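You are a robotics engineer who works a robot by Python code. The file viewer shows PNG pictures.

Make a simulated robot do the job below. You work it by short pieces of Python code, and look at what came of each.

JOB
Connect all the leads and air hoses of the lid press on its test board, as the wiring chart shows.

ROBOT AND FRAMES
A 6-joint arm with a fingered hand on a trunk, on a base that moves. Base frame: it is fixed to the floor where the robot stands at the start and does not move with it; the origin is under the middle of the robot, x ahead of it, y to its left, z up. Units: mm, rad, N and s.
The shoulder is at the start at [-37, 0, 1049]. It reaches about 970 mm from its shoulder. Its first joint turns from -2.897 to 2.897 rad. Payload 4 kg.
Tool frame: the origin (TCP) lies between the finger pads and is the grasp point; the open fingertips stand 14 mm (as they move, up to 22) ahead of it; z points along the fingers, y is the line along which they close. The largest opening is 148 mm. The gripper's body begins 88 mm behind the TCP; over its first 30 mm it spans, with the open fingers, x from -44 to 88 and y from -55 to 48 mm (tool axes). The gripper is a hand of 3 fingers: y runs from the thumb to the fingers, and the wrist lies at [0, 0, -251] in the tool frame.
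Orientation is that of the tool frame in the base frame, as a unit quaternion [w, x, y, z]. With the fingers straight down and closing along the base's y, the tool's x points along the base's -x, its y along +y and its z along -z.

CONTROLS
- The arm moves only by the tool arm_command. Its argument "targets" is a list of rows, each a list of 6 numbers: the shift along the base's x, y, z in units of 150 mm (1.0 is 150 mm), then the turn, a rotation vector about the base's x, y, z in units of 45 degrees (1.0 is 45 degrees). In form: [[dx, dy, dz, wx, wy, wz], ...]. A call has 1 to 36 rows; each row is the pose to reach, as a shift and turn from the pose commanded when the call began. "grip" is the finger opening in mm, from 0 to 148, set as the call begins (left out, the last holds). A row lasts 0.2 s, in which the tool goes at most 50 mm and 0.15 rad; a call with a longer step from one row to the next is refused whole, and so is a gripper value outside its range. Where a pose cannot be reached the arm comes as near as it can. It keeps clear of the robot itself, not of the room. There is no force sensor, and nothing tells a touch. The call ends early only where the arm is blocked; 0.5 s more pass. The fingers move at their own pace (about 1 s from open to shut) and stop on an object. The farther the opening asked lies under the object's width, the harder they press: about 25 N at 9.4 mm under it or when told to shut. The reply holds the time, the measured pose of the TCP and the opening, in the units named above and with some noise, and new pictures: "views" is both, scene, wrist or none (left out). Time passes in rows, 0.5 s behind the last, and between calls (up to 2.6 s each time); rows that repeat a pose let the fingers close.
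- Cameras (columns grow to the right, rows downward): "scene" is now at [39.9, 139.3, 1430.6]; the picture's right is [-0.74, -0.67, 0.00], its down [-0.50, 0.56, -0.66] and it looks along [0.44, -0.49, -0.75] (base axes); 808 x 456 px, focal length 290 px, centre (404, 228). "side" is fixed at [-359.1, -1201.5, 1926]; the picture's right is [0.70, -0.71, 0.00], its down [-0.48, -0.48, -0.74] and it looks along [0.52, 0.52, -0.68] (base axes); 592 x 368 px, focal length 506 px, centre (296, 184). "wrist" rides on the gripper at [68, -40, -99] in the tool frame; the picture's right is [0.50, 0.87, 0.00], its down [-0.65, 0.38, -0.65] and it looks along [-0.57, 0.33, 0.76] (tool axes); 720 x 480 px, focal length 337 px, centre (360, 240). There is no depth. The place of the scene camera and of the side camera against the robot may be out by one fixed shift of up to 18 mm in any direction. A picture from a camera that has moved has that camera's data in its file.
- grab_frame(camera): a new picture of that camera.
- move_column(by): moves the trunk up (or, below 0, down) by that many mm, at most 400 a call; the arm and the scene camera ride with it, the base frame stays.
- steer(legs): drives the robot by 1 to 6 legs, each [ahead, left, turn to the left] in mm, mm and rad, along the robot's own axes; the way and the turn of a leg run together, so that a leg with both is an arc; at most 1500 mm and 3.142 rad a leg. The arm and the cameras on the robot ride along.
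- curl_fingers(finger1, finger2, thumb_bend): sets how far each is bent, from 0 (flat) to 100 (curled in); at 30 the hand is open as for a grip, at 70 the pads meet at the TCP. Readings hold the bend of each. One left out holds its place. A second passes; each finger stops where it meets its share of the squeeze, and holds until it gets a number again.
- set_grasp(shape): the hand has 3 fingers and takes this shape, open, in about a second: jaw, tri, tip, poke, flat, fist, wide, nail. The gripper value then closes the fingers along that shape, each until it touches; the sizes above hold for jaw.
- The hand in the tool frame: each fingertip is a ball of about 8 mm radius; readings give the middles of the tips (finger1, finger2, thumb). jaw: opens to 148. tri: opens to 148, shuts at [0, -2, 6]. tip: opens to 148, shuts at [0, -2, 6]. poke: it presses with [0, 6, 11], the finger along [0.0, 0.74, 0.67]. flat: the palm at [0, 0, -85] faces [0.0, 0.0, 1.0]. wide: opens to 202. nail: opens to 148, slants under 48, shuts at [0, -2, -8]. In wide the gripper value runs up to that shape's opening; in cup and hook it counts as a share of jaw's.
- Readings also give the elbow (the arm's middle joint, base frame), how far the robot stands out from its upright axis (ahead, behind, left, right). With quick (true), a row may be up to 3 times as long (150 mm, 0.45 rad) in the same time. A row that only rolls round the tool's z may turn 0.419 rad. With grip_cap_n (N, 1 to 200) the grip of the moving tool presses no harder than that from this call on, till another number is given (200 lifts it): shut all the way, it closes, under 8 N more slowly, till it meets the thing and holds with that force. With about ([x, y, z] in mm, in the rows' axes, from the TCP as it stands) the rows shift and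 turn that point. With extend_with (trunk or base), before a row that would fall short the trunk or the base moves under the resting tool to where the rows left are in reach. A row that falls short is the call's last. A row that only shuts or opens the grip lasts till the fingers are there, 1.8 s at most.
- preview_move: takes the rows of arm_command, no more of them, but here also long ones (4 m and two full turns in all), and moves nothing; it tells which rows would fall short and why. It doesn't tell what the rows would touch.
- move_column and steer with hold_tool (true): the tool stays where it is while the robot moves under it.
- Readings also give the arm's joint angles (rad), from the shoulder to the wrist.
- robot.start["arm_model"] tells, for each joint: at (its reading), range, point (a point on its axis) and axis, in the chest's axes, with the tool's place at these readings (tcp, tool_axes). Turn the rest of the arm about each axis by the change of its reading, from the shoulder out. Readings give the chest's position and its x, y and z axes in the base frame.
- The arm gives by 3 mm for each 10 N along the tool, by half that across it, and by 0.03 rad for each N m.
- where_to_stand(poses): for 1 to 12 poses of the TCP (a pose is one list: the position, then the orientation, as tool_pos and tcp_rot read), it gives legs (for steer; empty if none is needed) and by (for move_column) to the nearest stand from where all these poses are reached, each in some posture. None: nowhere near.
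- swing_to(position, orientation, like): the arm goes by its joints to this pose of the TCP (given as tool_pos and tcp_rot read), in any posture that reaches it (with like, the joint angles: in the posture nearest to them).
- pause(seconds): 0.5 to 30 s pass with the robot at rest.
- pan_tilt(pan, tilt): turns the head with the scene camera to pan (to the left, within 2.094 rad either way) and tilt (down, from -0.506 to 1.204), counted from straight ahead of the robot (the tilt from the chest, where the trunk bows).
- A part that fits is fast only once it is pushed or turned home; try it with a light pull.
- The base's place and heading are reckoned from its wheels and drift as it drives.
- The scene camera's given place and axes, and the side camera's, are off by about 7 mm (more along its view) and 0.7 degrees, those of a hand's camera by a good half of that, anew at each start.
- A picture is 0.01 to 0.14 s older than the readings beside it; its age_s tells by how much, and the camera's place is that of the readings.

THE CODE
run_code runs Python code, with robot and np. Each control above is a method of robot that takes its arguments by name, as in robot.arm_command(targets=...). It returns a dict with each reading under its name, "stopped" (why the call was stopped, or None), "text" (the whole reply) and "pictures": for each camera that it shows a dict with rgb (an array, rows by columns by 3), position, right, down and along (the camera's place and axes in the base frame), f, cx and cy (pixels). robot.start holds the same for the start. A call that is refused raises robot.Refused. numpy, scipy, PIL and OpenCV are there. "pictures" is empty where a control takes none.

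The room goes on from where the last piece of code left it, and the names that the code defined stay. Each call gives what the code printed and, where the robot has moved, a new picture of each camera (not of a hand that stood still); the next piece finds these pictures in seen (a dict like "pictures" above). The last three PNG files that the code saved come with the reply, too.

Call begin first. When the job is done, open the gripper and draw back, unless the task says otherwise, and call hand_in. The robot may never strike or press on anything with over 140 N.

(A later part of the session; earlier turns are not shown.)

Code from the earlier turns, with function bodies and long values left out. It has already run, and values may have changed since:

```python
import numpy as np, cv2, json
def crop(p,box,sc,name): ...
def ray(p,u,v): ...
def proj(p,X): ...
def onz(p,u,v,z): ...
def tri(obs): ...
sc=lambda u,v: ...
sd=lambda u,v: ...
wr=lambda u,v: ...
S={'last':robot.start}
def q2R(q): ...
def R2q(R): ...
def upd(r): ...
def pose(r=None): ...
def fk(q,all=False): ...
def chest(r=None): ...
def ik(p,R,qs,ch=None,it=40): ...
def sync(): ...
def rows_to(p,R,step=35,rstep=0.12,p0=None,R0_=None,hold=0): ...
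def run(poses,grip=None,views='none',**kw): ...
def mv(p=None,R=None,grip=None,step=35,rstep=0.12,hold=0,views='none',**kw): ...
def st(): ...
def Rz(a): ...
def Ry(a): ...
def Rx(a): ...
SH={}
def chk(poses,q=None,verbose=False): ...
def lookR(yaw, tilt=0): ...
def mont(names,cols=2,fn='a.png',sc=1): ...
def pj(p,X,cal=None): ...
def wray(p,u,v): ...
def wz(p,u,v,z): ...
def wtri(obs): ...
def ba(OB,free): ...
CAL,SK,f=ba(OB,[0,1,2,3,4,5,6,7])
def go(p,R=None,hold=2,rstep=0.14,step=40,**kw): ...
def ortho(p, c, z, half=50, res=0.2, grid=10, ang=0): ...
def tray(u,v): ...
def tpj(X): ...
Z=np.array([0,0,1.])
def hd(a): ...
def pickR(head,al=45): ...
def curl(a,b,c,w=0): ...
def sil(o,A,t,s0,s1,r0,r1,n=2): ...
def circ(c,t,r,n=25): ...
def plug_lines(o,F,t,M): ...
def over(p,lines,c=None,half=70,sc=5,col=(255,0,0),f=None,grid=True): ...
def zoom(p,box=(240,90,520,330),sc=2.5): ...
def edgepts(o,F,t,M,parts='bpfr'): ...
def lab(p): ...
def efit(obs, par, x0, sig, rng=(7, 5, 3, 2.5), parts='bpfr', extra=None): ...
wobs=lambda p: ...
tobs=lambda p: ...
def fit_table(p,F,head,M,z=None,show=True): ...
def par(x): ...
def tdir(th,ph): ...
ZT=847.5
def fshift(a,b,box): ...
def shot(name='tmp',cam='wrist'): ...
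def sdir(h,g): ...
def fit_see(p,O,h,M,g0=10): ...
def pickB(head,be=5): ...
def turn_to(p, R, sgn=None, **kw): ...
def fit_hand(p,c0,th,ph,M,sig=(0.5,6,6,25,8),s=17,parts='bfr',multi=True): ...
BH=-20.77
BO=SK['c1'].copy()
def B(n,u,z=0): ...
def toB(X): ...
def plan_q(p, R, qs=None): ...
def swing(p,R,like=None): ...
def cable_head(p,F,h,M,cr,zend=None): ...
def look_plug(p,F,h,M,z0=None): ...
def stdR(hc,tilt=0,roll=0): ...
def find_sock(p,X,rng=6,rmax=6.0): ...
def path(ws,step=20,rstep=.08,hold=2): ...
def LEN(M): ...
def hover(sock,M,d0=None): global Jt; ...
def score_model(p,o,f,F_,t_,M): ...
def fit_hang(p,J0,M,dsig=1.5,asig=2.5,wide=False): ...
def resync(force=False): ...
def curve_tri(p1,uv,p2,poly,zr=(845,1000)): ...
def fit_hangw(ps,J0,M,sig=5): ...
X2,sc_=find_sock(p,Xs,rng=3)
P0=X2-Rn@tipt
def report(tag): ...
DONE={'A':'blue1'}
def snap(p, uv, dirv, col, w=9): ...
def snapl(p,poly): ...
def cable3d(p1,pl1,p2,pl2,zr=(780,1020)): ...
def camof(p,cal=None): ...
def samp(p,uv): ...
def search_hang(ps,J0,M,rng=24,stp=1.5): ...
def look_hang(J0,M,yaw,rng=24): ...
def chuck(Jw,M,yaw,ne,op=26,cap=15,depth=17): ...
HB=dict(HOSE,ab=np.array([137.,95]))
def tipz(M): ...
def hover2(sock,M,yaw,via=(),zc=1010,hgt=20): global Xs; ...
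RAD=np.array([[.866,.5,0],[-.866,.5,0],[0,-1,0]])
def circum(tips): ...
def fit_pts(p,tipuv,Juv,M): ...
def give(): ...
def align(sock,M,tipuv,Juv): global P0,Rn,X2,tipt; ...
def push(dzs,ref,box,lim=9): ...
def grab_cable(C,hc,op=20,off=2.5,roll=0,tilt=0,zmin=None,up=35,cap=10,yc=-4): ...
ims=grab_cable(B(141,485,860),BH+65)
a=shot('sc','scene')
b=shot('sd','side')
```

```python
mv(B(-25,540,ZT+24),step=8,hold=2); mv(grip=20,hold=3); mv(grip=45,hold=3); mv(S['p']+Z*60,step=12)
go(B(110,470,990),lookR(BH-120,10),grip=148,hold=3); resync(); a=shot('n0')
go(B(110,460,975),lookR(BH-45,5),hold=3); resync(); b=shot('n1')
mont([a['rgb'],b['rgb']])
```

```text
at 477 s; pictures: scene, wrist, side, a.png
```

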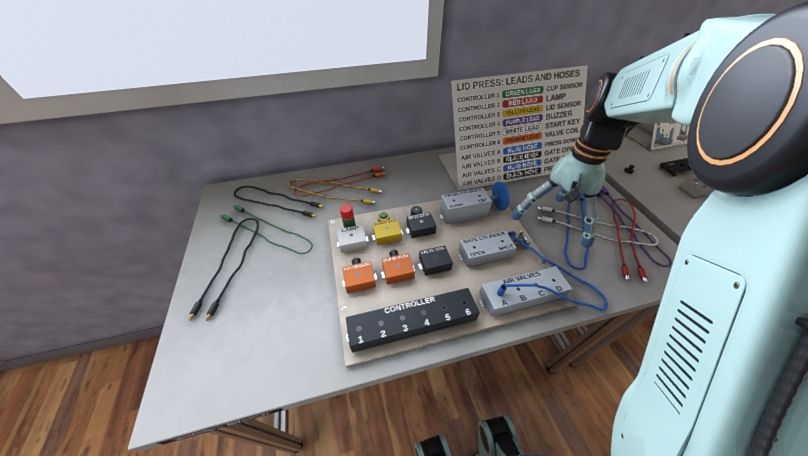

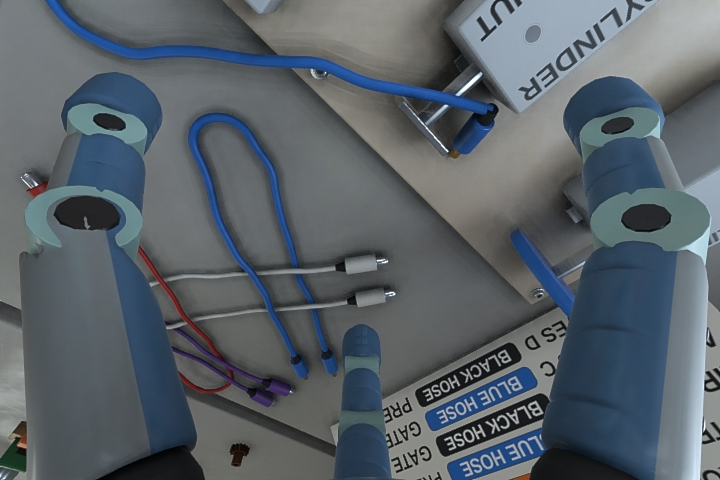

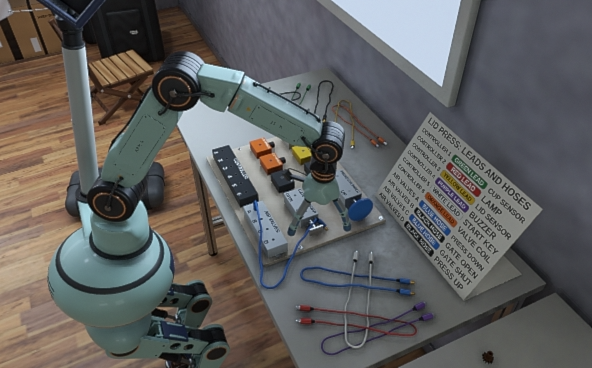

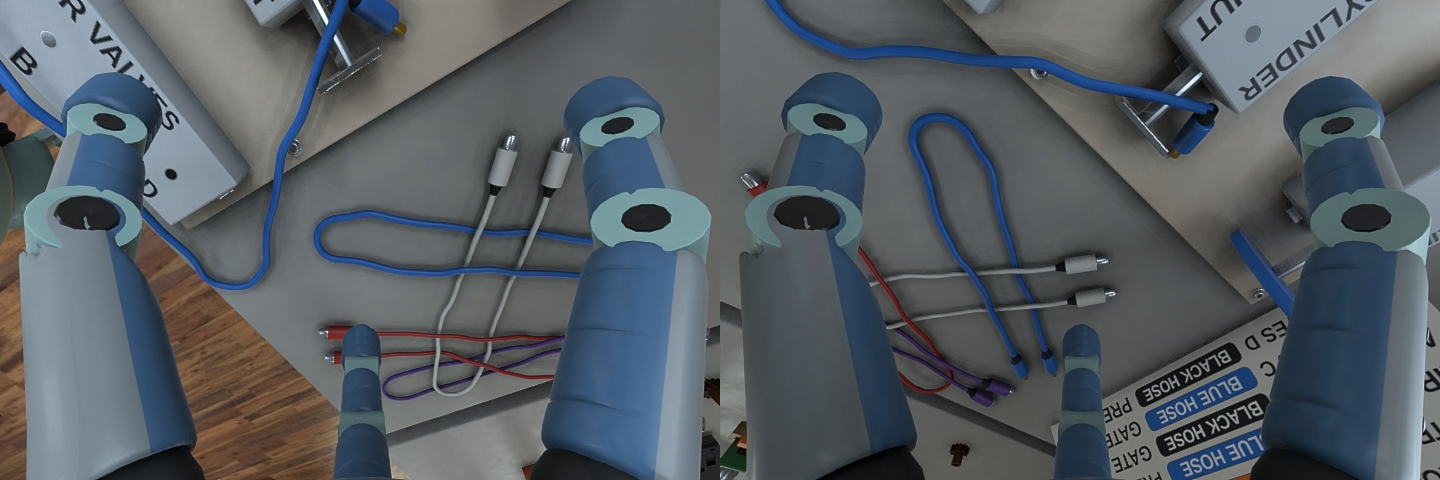

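```python
cab,s_=cable3d(b,[(480,107),(445,99),(410,91),(375,84),(345,73),(320,63),(280,61)],a,[(346,-2),(335,24),(322,52),(312,80),(302,110),(288,138),(280,165),(274,200),(268,240)],zr=(845,930))
print(toB(wz(b,493,109,cab[0][2])))
```

```text
s 0 [138.57 399.01 890.75]
  s 20 [121.15 409.15 891.5 ]
  s 39 [106.17 420.   887.75]
  s 58 [ 90.95 431.24 887.  ]
  s 75 [ 76.2  438.73 886.25]
  s 92 [ 64.28 446.01 876.5 ]
  s 113 [ 48.49 459.75 878.25]
[144.25 394.48 890.75]
at 477 s; pictures: none, as the robot has not moved
```

```python
ims=grab_cable(B(67,444.5,881),BH+35,op=20,tilt=-8)
R2=stdR(BH+150)
run(path([(S['p']+Z*110,stdR(BH+35)),(B(30,520,1010),stdR(BH+100)),(B(-40,530,990),R2),(B(-40,530,ZT+70),R2)],step=14,hold=6)); resync(); st()
a=shot('sc','scene');b=shot('sd','side')
mont(ims,2,'b.png');mont([zoom(a,(460,190,700,370),3),zoom(b,(180,170,420,350),3)])
```

```text
tips [[5.2, 2.7, 8.8], [-5.5, 4.1, 8.6], [-0.5, -5.8, 7.9]]
t 493.4 pos [ 152.6 -605.1  919.6] err [ 0.26 -0.57  2.1 ] rerr [-0.1  -0.21 -0.16] g 0.0 q [0.836, 0.204, 0.0, 2.044, 0.192, 0.777, -2.007]
at 495 s; pictures: scene, wrist, side, b.png, a.png
```

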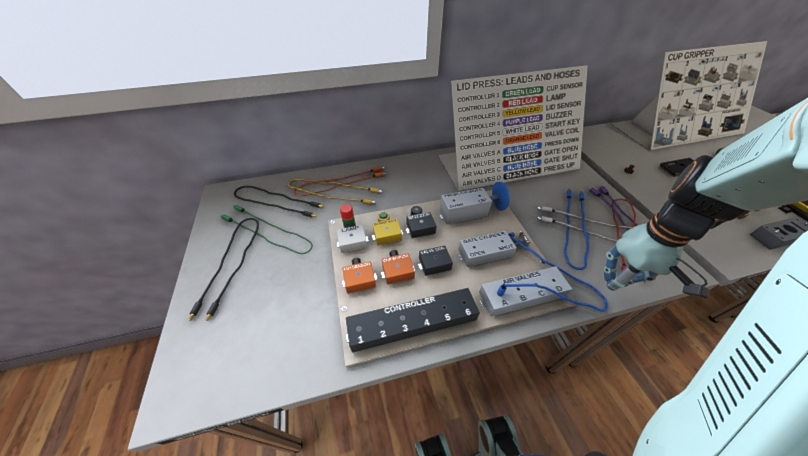

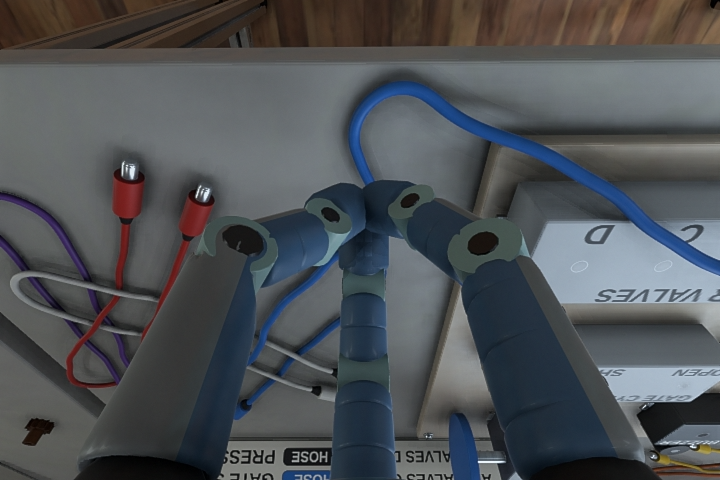

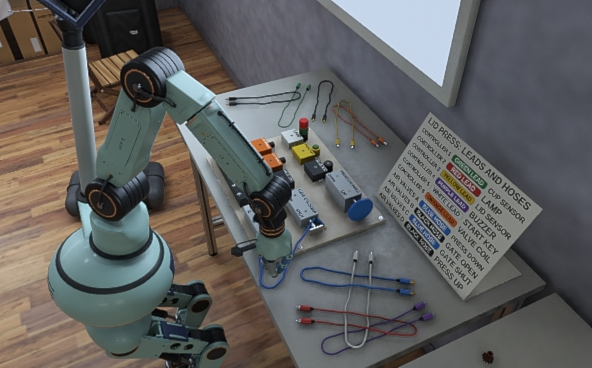

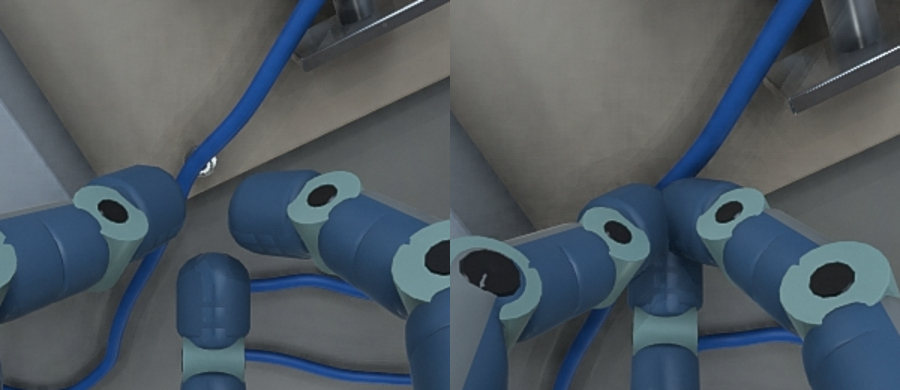

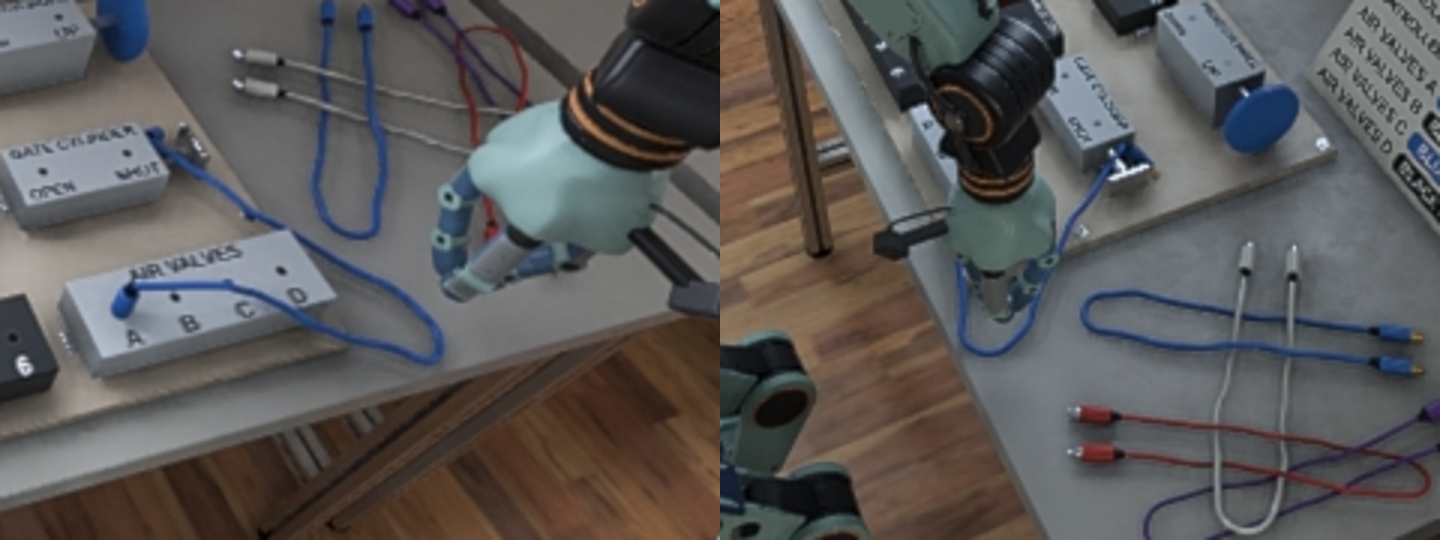

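```python
def search_cable(ps,C,hc,M,rl=14,rz=(-18,18),half=18,dh=24):
    t0=hd(hc);l0=hd(hc+90);best=None;r=M['r']
    La,Za=np.meshgrid(np.arange(-rl,rl+.1,1.),np.arange(rz[0],rz[1]+.1,1.),indexing='ij');Cs=C+La.reshape(-1,1)*l0+Za.reshape(-1,1)*Z
    ss=np.linspace(-half,half,7)
    for h_ in np.arange(-dh,dh+.1,8):
        for sl in(-30,-20,-10,0,10,20,30):
            d=sdir(hc+h_,sl);tot=np.zeros(len(Cs))
            for p in ps:
                m=np.cross(d,C-camof(p)[0]);m/=np.linalg.norm(m);X=Cs[:,None]+ss[None,:,None]*d;W=np.array([.6,1,1])
                c_=samp(p,pj(p,X));a_=samp(p,pj(p,X+m*(r+1.6)));b_=samp(p,pj(p,X-m*(r+1.6)))
                c1=samp(p,pj(p,X+m*r*.5));c2=samp(p,pj(p,X-m*r*.5))
                v=np.minimum(np.minimum(np.linalg.norm((c1-a_)*W,axis=2),np.linalg.norm((c2-b_)*W,axis=2)),30)
                if 'ab' in M: v=v-.5*np.maximum(0,np.linalg.norm(c_[...,1:]-M['ab'],axis=2)-10)
                tot+=v.mean(1)
            k=tot.argmax()
            if best is None or tot[k]>best[0]: best=(tot[k],Cs[k],hc+h_,sl,d)
    sc_,C1,h1,sl,d=best;print('cable',toB(C1),'head-BH %.0f slope %d score %.0f'%(h1-BH,sl,sc_))
    return C1,h1,sl,[over(p,sil(camof(p)[0],C1,d,-half,half,r,r),half=75,sc=3) for p in ps]
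def look_cable(C,hc,M,up=60,**kw):
    R=stdR(hc)
    go(C+hd(hc-90)*55+Z*(up+10),Rz(-55)@R@np.eye(3),grip=110,hold=3) if 0 else None
    go(C+hd(hc-90)*10+Z*up,Rz(-75)@R,grip=110,hold=3); resync(); a=shot('lc0')
    go(C+Z*up,R,hold=3); resync(); b=shot('lc1')
    return search_cable([a,b],C,hc,M,**kw)
def held():
    r=np.linalg.norm(np.array(S['last']['fingertips'])[:,:2],axis=1); print('tip radii',r); return r[[0,2]].sum()>14.5
mv(S['p']+Z*60,step=15)
C1,h1,sl,ims=look_cable(B(67,444.5,874),BH+35,HB); mont(ims)
```

```text
Traceback (most recent call last):
  File "code71", line 29, in <module>
    C1,h1,sl,ims=look_cable(B(67,444.5,874),BH+35,HB); mont(ims)
                 ~~~~~~~~~~^^^^^^^^^^^^^^^^^^^^^^^^^^
  File "code71", line 23, in look_cable
    go(C+hd(hc-90)*10+Z*up,Rz(-75)@R,grip=110,hold=3); resync(); a=shot('lc0')
    ~~^^^^^^^^^^^^^^^^^^^^^^^^^^^^^^^^^^^^^^^^^^^^^^^
  File "code8", line 5, in go
    if c[0]<0.03 or c[1]>0.6: raise Exception('bad path %s'%(c,))
                              ^^^^^^^^^^^^^^^^^^^^^^^^^^^^^^^^^^^
Exception: bad path (np.float64(-1.614181602332116), np.float64(0.12168708175272669), array([ 0.53,  0.24,  0.  ,  1.87,  0.12,  0.87, -4.62]))
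at 498 s; pictures: scene, wrist, side
```

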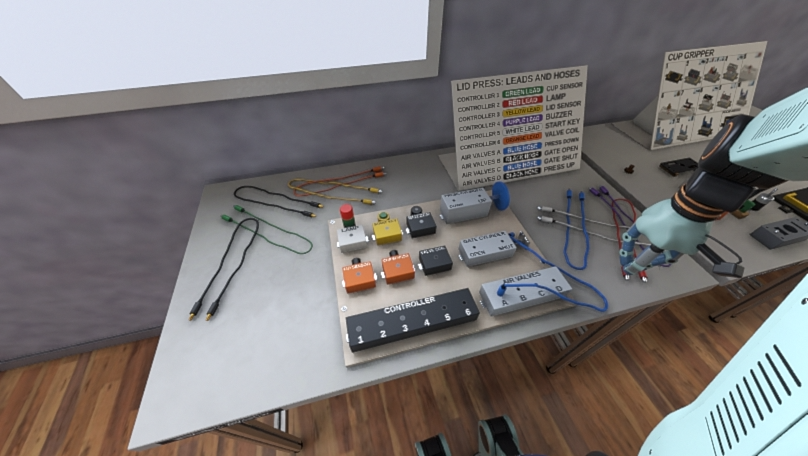

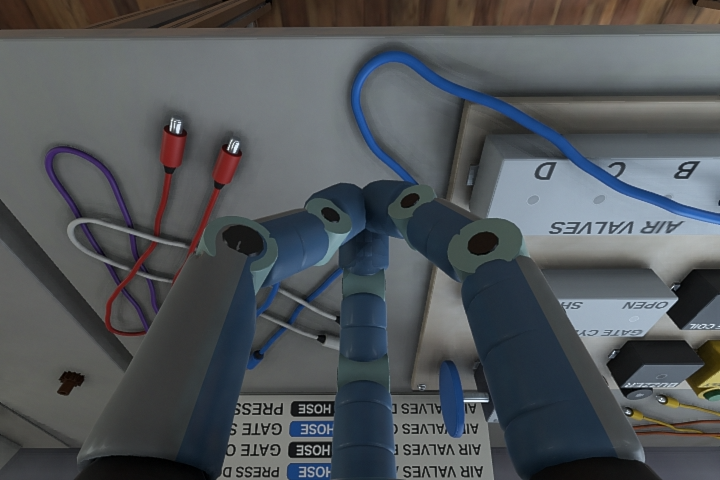

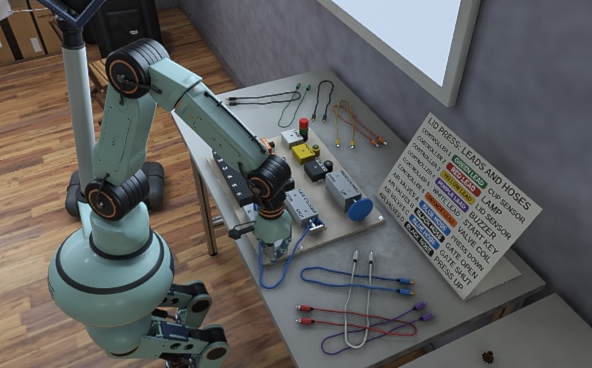

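```python
def go(p,R=None,hold=2,rstep=0.14,step=40,**kw):
    R=S['R'] if R is None else R; p=np.asarray(p,float)
    ps=rows_to(p,R,step=step,rstep=rstep,hold=hold); c=chk(ps)
    if c[0]<0.03 or c[1]>0.6:
        a=np.degrees(np.arctan2(*(R@S['R'].T)[[1,0],0])); a=a-360*np.sign(a)
        ps=rows_to(S['p']+(p-S['p'])/2,Rz(a/2)@S['R'],step,rstep); ps+=rows_to(p,R,step,rstep,p0=ps[-1][0],R0_=ps[-1][1],hold=hold); c2=chk(ps)
        if c2[0]<0.03 or c2[1]>0.6: raise Exception('bad path %s %s'%(c,c2))
    return run(ps,**kw)
C1,h1,sl,ims=look_cable(B(67,444.5,874),BH+35,HB,up=75); mont(ims)
```

```text
cable [ 65.85 442.86 876.  ] head-BH 35 slope -10 score 52
at 508 s; pictures: scene, wrist, side, a.png
```

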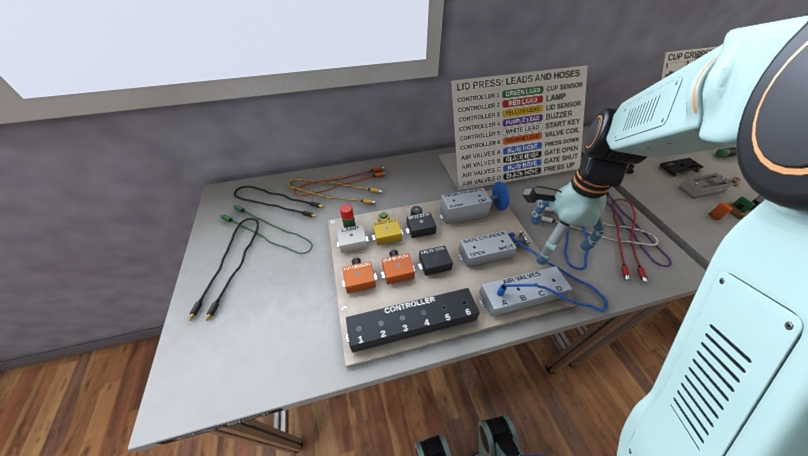

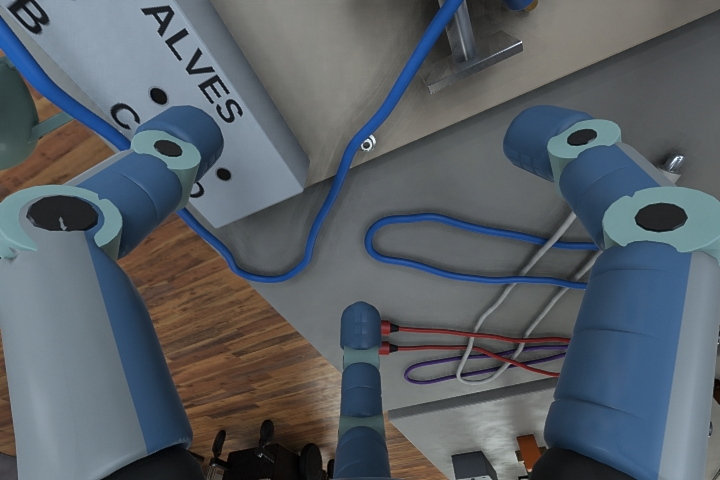

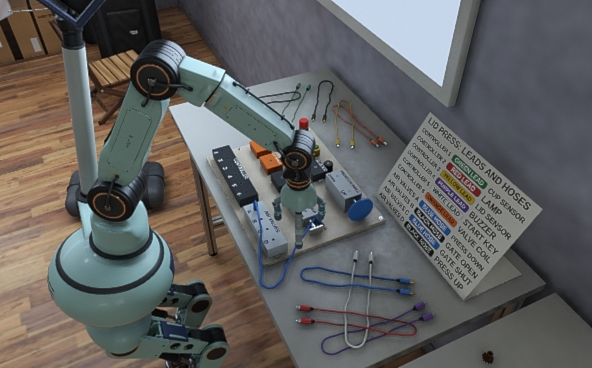

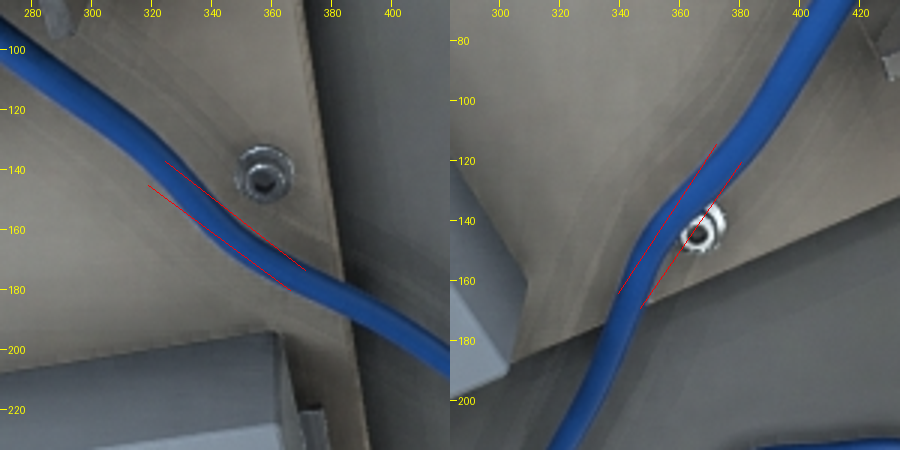

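```python
ims=grab_cable(C1,h1,op=20,tilt=-5,off=0.5)
mv(S['p']+Z*12,step=4)
if held():
    R2=stdR(BH+150)
    run(path([(S['p']+Z*100,stdR(BH+35)),(B(30,520,1010),stdR(BH+100)),(B(-40,530,990),R2),(B(-40,530,ZT+70),R2)],step=14,hold=6)); resync(); st(); held()
a=shot('sc','scene');b=shot('sd','side')
mont([zoom(a,(460,190,700,370),3),zoom(b,(180,170,420,350),3)])
```

```text
tips [[7.9, 5.6, 6.8], [-6.2, 5.9, 5.7], [0.3, -11.0, 6.7]]
tip radii [ 9.68  8.56 11.  ]
t 524.1 pos [ 151.8 -604.2  918.4] err [-0.54  0.33  0.9 ] rerr [ 0.1  -0.05 -0.26] g 0.4 q [0.834, 0.206, 0.0, 2.042, 0.188, 0.78, -2.005]
tip radii [ 9.39  8.56 10.3 ]
at 524 s; pictures: scene, wrist, side, a.png
```

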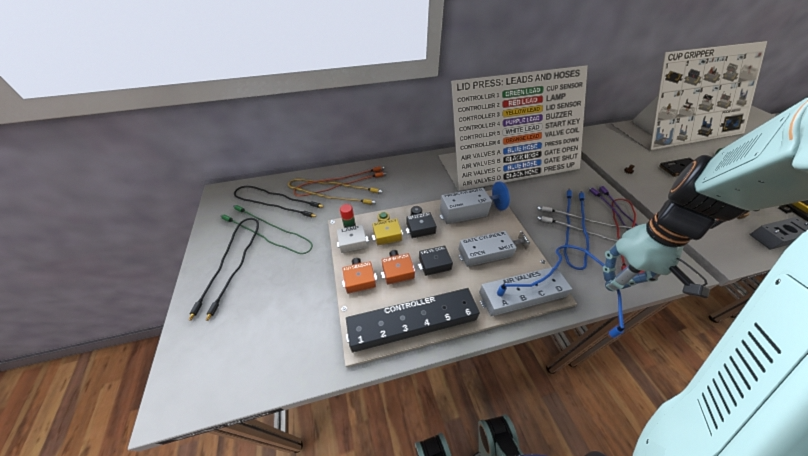

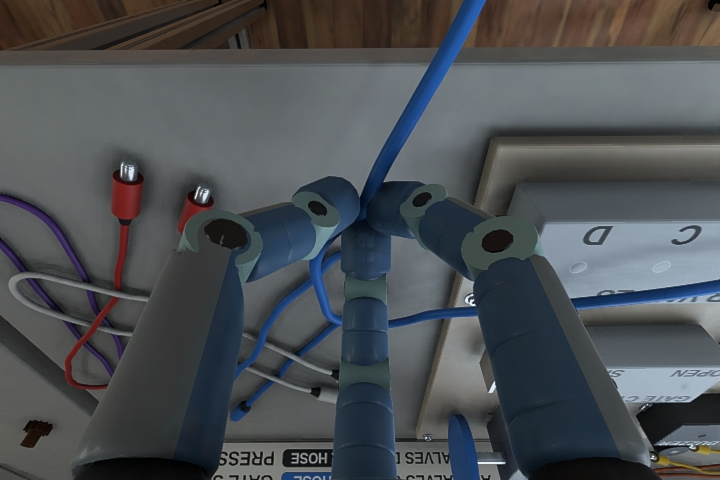

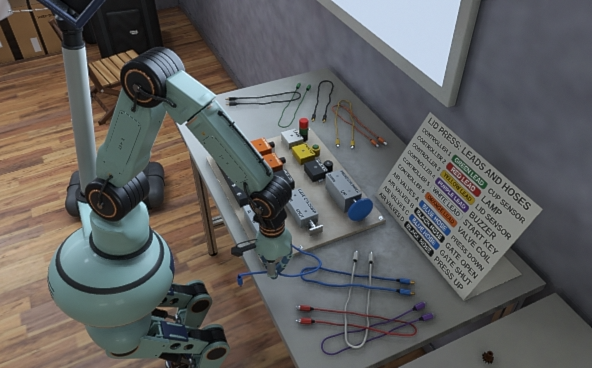

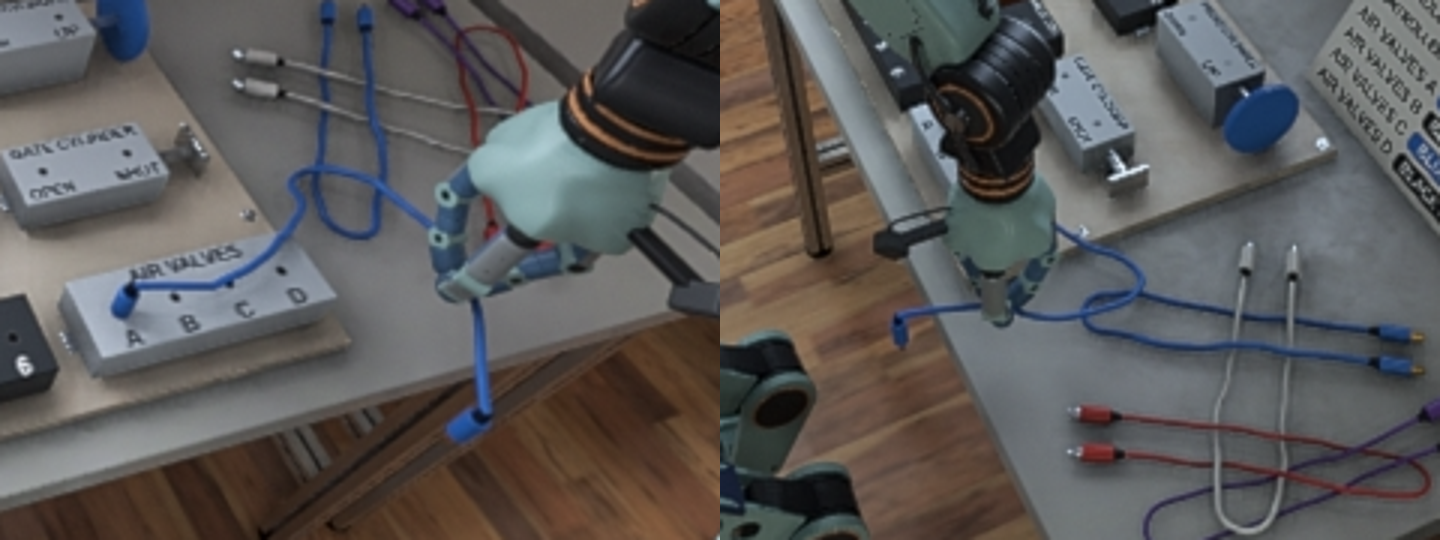

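```python
Jw,e=wtri([(a,621.5,326.8),(b,238.8,274.8)]);print(toB(Jw),e)
dn=-128-toB(Jw)[0]; print(dn)
mv(B(-40+min(dn,5),530,ZT+20),step=8,hold=3); mv(grip=20,hold=4); mv(grip=50,hold=4); mv(S['p']+Z*50,grip=80,step=8,hold=2)
Jw,ims=look_hang(B(-128,505,842),HB,BH-60,rng=30); mont(ims)
```

```text
[-124.48  491.66  889.89] [[-0.4, -0.6], [-0.4, 0.2]]
-3.5233422049798264
J [  70.51 -579.02  829.58] B [-125.56  535.16  829.58] lean [0.89 0.01] score [np.float32(20.7), np.float32(18.4)]
at 537 s; pictures: scene, wrist, side, a.png
```

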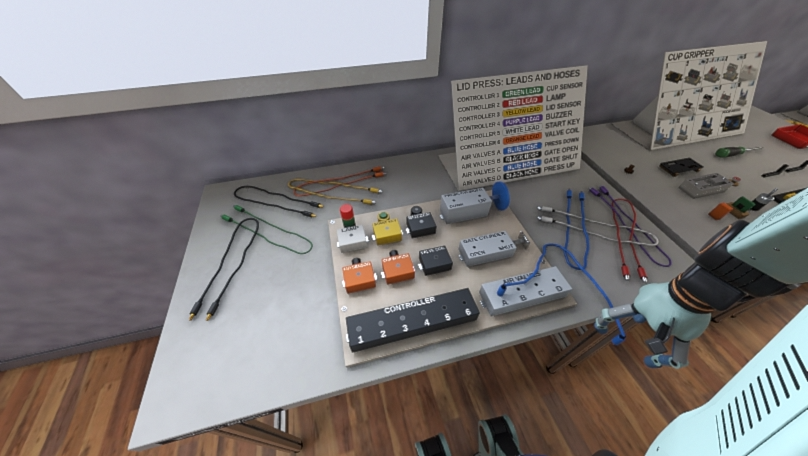

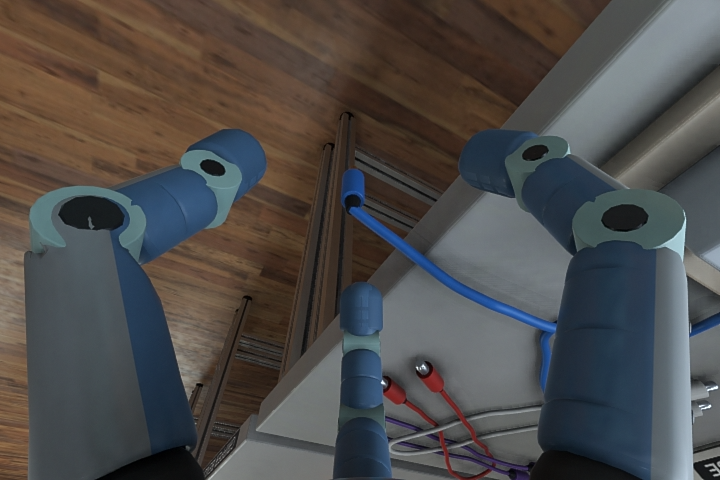

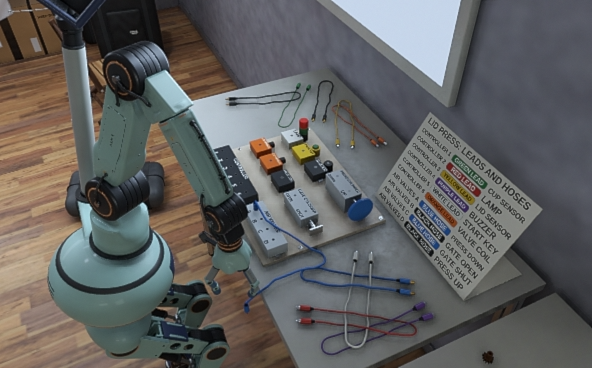

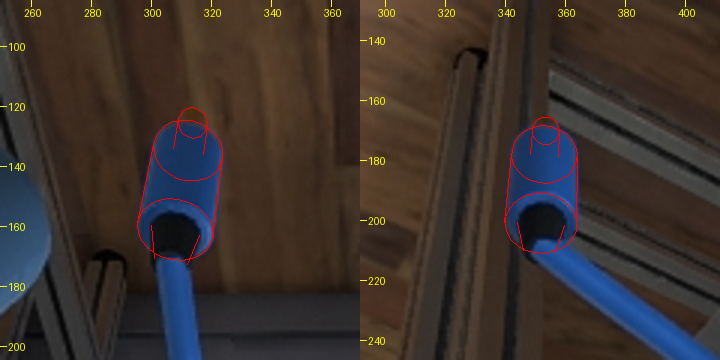

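```python
def chuck(Jw,M,yaw,ne=-82,op=30,cap=15,depth=17):
    n=toB(Jw)[0]; dist=ne-n; below=ZT-(Jw[2]-depth)
    need=min(37,27+max(0,below-12)*.32)+.5+(op-26)/4; print('dist %.1f need %.1f'%(dist,need))
    if need-dist>2: raise Exception('too near the edge')
    G=Jw-Z*(depth-7.5); R=lookR(yaw,0)
    go(G+Z*35,R,grip=op,hold=3); mv(G,step=5,hold=2); a=zoom(shot(),(280,120,460,300),2)
    for k in range(3):
        mv(grip=2*M['br']+2,hold=3,grip_cap_n=cap); mv(grip=0,hold=5); c=circum(S['last']['fingertips']); print(S['last']['fingertips'],S['last']['grip_width'],'centre',c)
        if np.linalg.norm(c)<2.2 or k==2: break
        mv(grip=op-4,hold=4); mv(S['p']+R@np.r_[c*.8,0],hold=3)
    b=zoom(shot('ch0'),(280,120,460,300),2); G=S['p'].copy()
    if np.linalg.norm(c)>3.5 or S['last']['grip_width']<5: mont([a,b]); raise Exception('poor grip')
    mv(G+Z*15-hd(BH)*4,step=5); mv(G+Z*90-hd(BH)*6,step=12)
    return [a,b]
ims=chuck(Jw,HB,BH-60)
im=hover2('down',HB,BH-180,via=[(B(100,520,1010),BH-100),(B(230,430,1030),BH-160)])
mont([im],1)
```

```text
dist 43.6 need 35.8
[[10.3, 5.7, 6.1], [-10.2, 5.7, 5.9], [0.4, -11.5, 4.9]] 10.1 centre [0.05 0.15]
t 555.9 pos [ 524.2 -490.6  976.5] err [ 1.09 -0.47  0.3 ] rerr [ 0.16 -0.2   0.2 ] g 10.1 q [0.113, 0.524, 0.0, 1.216, 0.024, 1.22, 1.972]
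[[10.3, 5.7, 6.1], [-10.2, 5.7, 5.9], [0.4, -11.5, 4.9]]
socket vs map [-0.3  3.1  0. ] 53
at 556 s; pictures: scene, wrist, side, a.png
```

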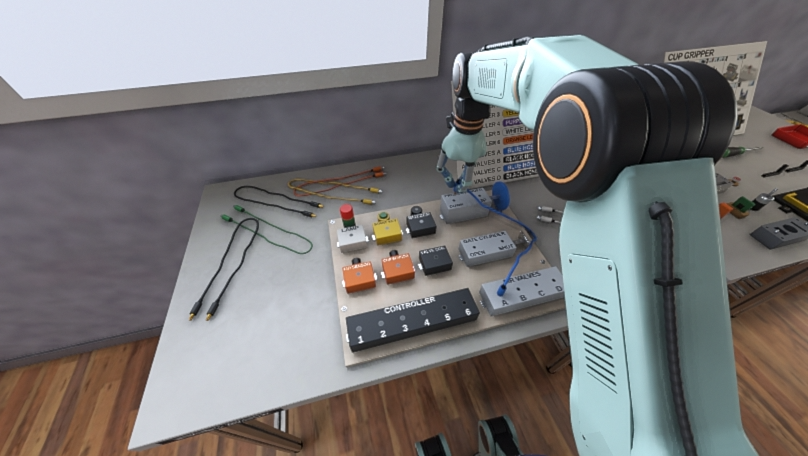

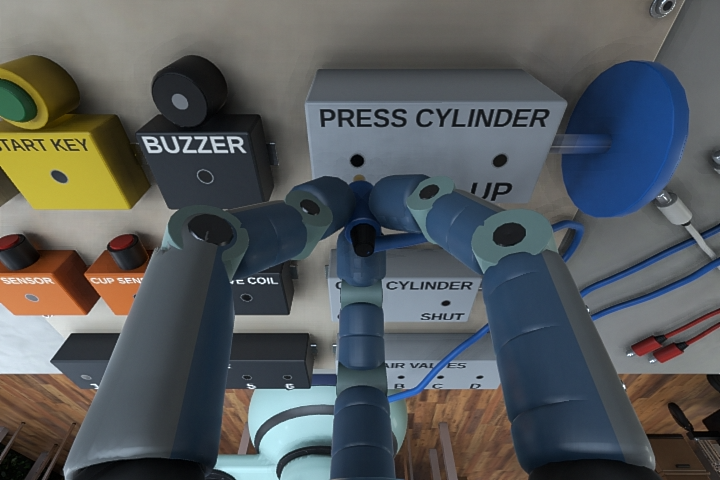

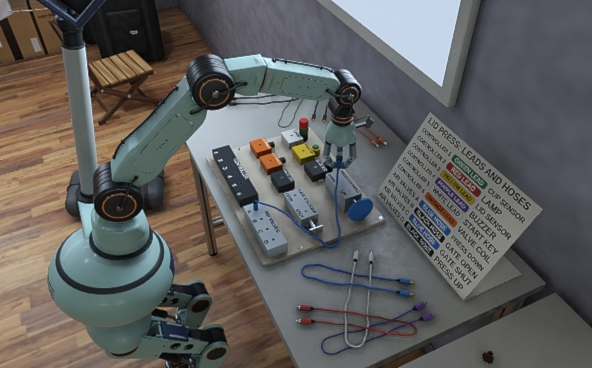

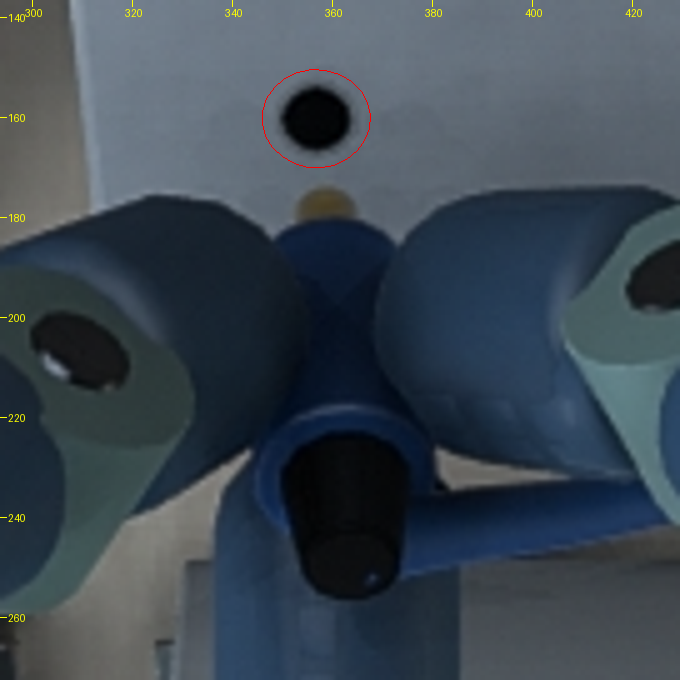

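```python
def insert(sock,M,tipuv,Juv,name,op=26,do_align=True):
    if do_align: im=align(sock,M,tipuv,Juv)
    ref=SH['ch2']; box=(int(Juv[0])-15,int(Juv[1])-14,int(Juv[0])+15,int(Juv[1])+11); ims=[];out=[];ok=False;last=99
    mv(P0+Z*2,step=2,hold=2); e0=give()[0][2]*.5
    for dz in [-1,-4,-7,-10,-13,-16,-18.5,-21,-23.5,-26]:
        mv(P0+Z*dz,step=1.5,hold=2); e,p=give(); sh=fshift(p,ref,box); c=circum(S['last']['fingertips']); rch=dz+e[2]-e0
        out.append('%g:%.1f/%.1f'%(dz,rch,e[2]-e0)); ims.append(zoom(p,(315,145,415,275),2.2))
        if np.abs(sh).max()>9 or np.linalg.norm(c)>4.5: print('SLIP',sh,c); break
        if e[2]-e0>6.3 and rch<-(M['pl']-2) and abs(rch-last)<1.1: ok=True; break
        if e[2]-e0>9.5 or (e[2]-e0>5 and rch>-4.5): print('BLOCKED'); break
        last=rch
    print(' '.join(out),'cone',sh,'centre',c)
    if not ok: mont(ims,6); print('NOT HOME'); return False
    mv(P0+Z*(rch+e0+2.2),step=1.5,hold=3); e,p=give(); print('pull: give %.1f'%(e[2]-e0),'cone',fshift(p,ref,box))
    mv(P0+Z*(rch+e0-5),step=1.5,hold=2); mv(P0+Z*(rch+e0),step=2,hold=1)
    mv(grip=op,hold=5); p=shot('seat_'+sock)
    x,e_=efit([wobs(p)],lambda x:(np.array(x),-Z,M),X2,[.5,.5,4],parts='bfr'); print('seated face vs socket',x-X2)
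    v=over(p,plug_lines(camof(p)[0],X2,-Z,M),c=(365,212),half=65,sc=2)
    mv(S['p']+Z*45,step=6); DONE[sock]=name; print(DONE)
    h_=286; mont([ims[0],ims[1],ims[-1],cv2.resize(v,(220,220)).repeat(1,0) if 0 else np.pad(v,((0,h_-260),(0,0),(0,0)))[:,20:240]],4); return True
insert('down',HB,(359,180.3),(363.5,249.5),'blue1')
mv(S['p']+Z*40,step=15)
```

```text
chuck [-0.43 -0.6  18.39  2.26  0.17] c0 [0.05 0.15] tip [-0.34 -1.86 39.36] cost 0.4
again [1.1 0.5 0. ] 50
-1:-1.9/-0.9 -4:-2.7/1.3 -7:-4.9/2.1 -10:-6.7/3.3 -13:-9.5/3.5 -16:-9.4/6.6 -18.5:-14.2/4.3 -21:-14.4/6.6 cone [0.2 2. ] centre [0.34 0.21]
pull: give -0.9 cone [-0.6 -0.1]
seated face vs socket [-0.17 -0.24  0.83]
{'A': 'blue1', 'down': 'blue1'}
at 575 s; pictures: scene, wrist, side, a.png
```

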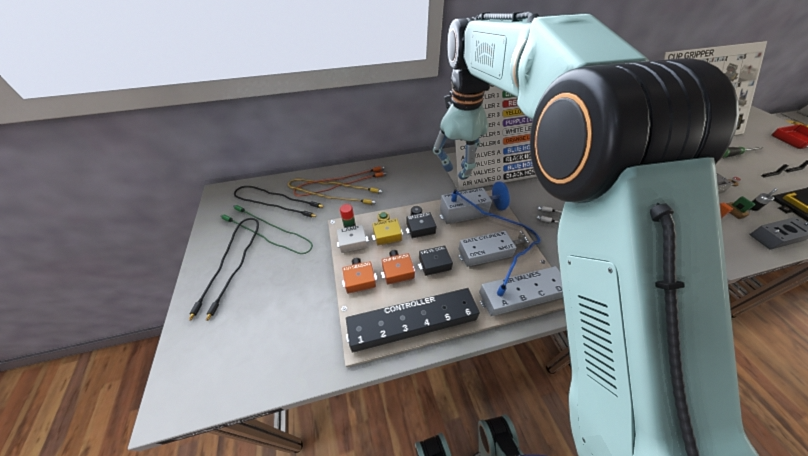

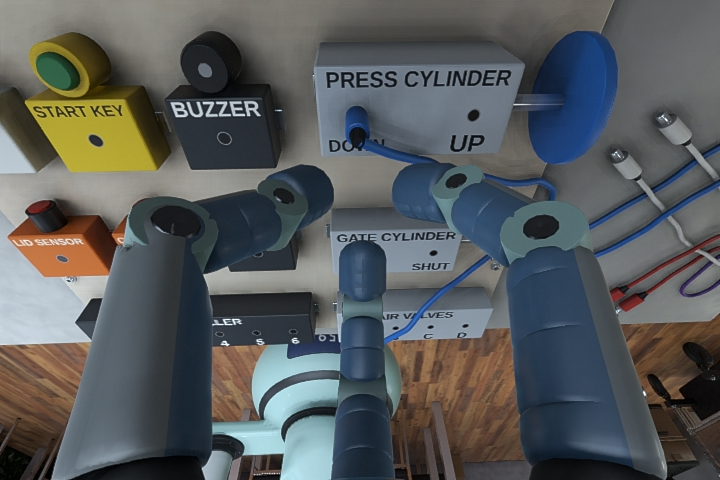

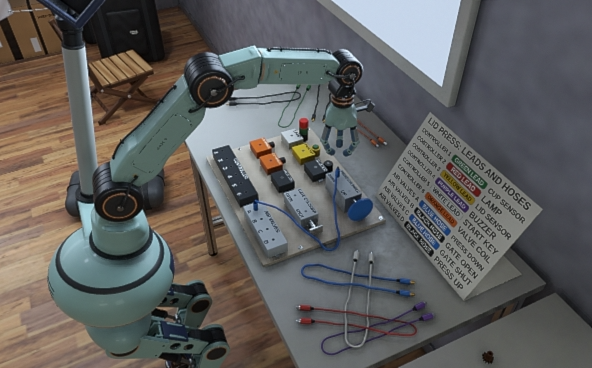

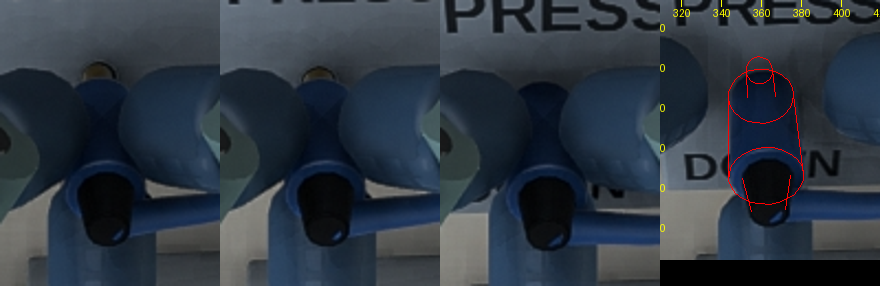

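```python
def stand(n,u):
    x,y,h=S['last']['robot x, y, heading']; d=B(n,u)[:2]-[x,y]; c,s_=np.cos(h),np.sin(h)
    r=upd(robot.steer(legs=[[float(c*d[0]+s_*d[1]),float(-s_*d[0]+c*d[1]),0]])); sync(); x,y,h=r['robot x, y, heading']; print('stand',toB([x,y,0]),h)
def register(p,keys=None):
    global BO,BH
    A_=[];B_=[]
    for k,X in SK.items():
        if k in DONE or (keys and k not in keys): continue
        u,v=pj(p,X)
        if not(40<u<680 and 15<v<400): continue
        Y,sc_=find_sock(p,X,rng=7)
        if sc_>22: A_.append(X[:2]);B_.append(Y[:2])
    A_=np.array(A_);B_=np.array(B_);m=np.median(B_-A_,0);ok=np.linalg.norm(B_-A_-m,axis=1)<2.2;A_,B_=A_[ok],B_[ok]
    a0,b0=A_.mean(0),B_.mean(0);a,b=A_-a0,B_-b0;th=np.degrees(np.arctan2((a[:,0]*b[:,1]-a[:,1]*b[:,0]).sum(),(a*b).sum()+20000))
    print('register',len(A_),'shift',b0-a0,'turn %.2f'%th)
    if len(A_)<3: return
    f=lambda X:np.r_[Rz(th)[:2,:2]@(X[:2]-a0)+b0,X[2]]
    for k in SK: SK[k]=f(SK[k])
    BO=f(BO);BH+=th
go(B(100,230,1070),lookR(BH-30,10),grip=148)
stand(-315,400)
go(B(90,270,1070),lookR(BH,10),hold=3); resync(); register(shot('reg'))
upd(robot.set_grasp(shape='wide'))
go(B(150,640,1070),lookR(BH-20,22),hold=3); resync(); a=shot('pr0')
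mont([ortho(a,B(120,640),ZT+5,half=(200,190),res=.42,ang=BH,grid=20)],1)
```

```text
stand [-316.41  400.26    0.  ] -0.364
resync [-3.59 -0.87 -0.3 ] [-0.21 -0.14 -0.24]
register 6 shift [-1.6  -0.03] turn -0.18
at 587 s; pictures: scene, wrist, side, a.png
```

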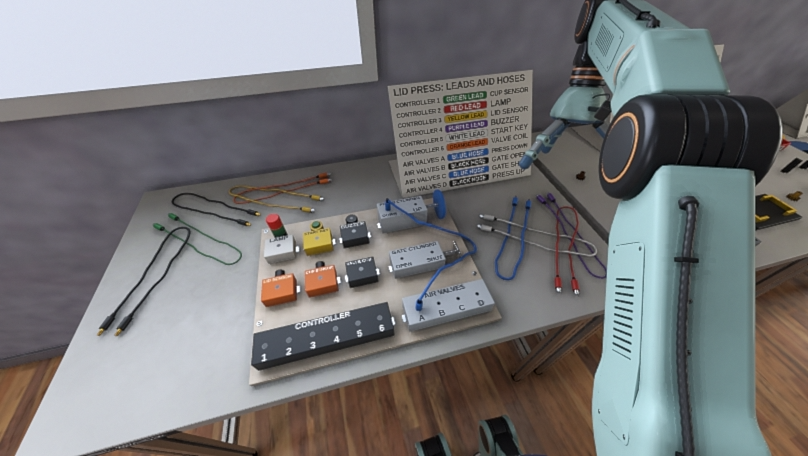

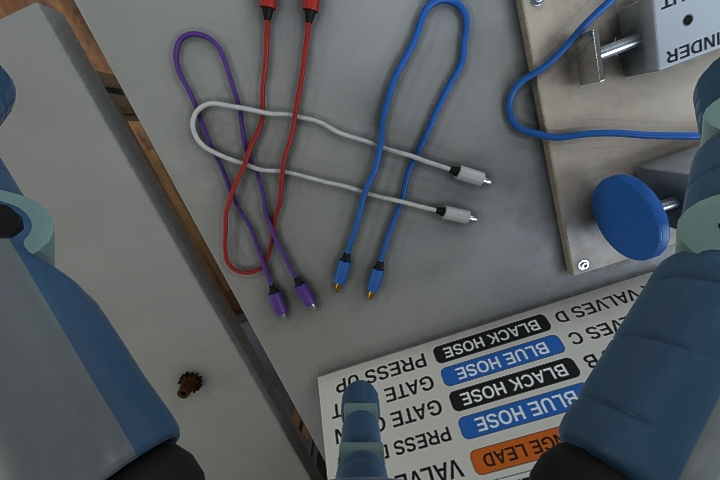

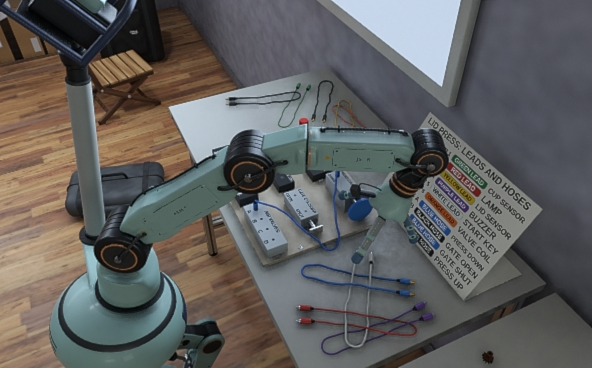

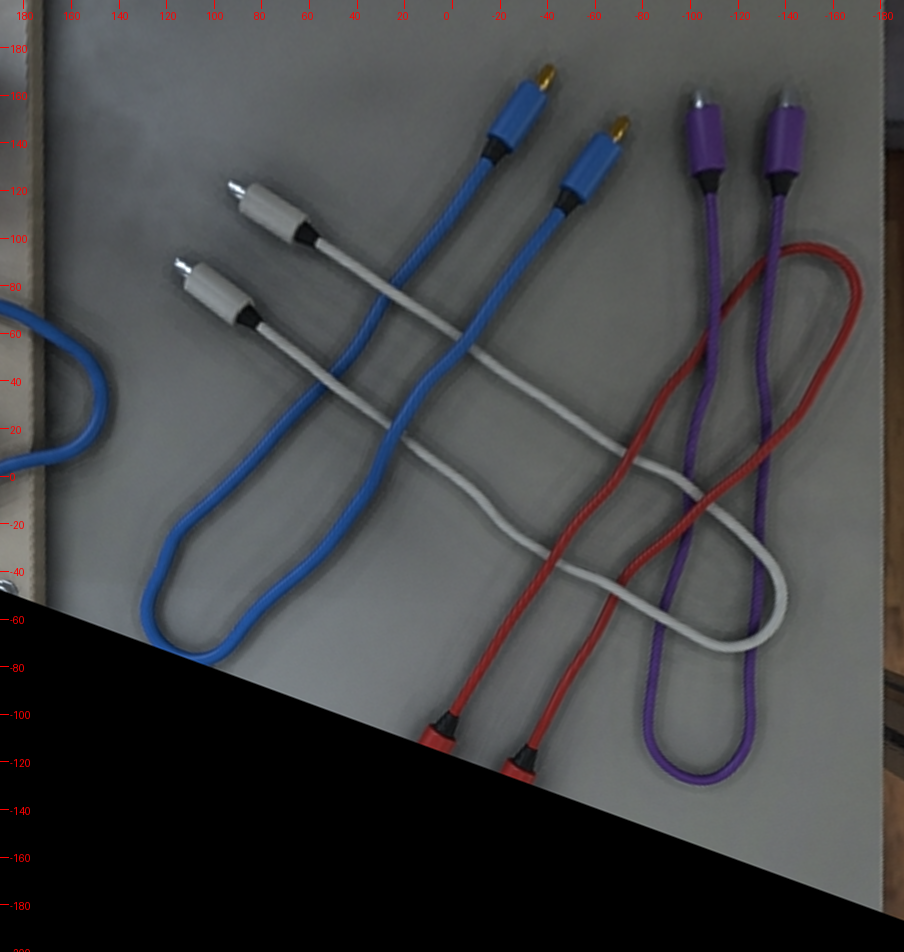

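```python
print('chart foot',toB(wz(a,320,378,ZT)),toB(wz(a,650,273,ZT)))
def pick_plug(F,h,M,z0=None,op=None,flip=False,cap=12,sx=0):
    z0=ZT if z0 is None else z0; op=op or 2*M['br']+15
    R=stdR(h+(180 if flip else 0)); c=lambda F,h:np.r_[(F-hd(h)*(M['bl']/2+sx))[:2],z0]
    go(c(F,h)+Z*65,R,grip=70,hold=3); resync(); F,h,J,hc,im0=look_plug(shot('k0'),F,h,M,z0)
    R=stdR(h+(180 if flip else 0)); G=c(F,h)-R@[0,-4.5,0]
    mv(G+Z*38,R,grip=op,step=10,hold=3); mv(G+Z*18.3,step=4,hold=1); im1=zoom(shot(),(250,100,470,320),2)
    mv(grip=0,hold=5,grip_cap_n=cap); print(S['last']['fingertips'],S['last']['grip_width'])
    mv(G+Z*45,step=5,hold=2); print(S['last']['fingertips'],S['last']['grip_width']); im2=zoom(shot(),(250,100,470,320),2)
    return [im0,im1,im2]
upd(robot.set_grasp(shape='jaw'))
ims=pick_plug(B(263,707),BH-34,HB); mont(ims,3)
```

```text
chart foot [376.96 776.7  847.5 ] [371.6  379.33 847.5 ]
plug [ 369.77 -871.9   854.5 ] -55.9 e 0.14 joint [ 350.14 -842.92  854.5 ] cable -54.9
[[9.9, 6.6, 3.3], [-6.0, 6.2, 3.3], [-0.7, -16.5, 4.7]] 15.9
[[9.1, 4.4, 2.5], [-7.7, 6.0, 3.9], [0.4, -14.8, 3.8]] 16.3
at 599 s; pictures: scene, wrist, side, a.png
```

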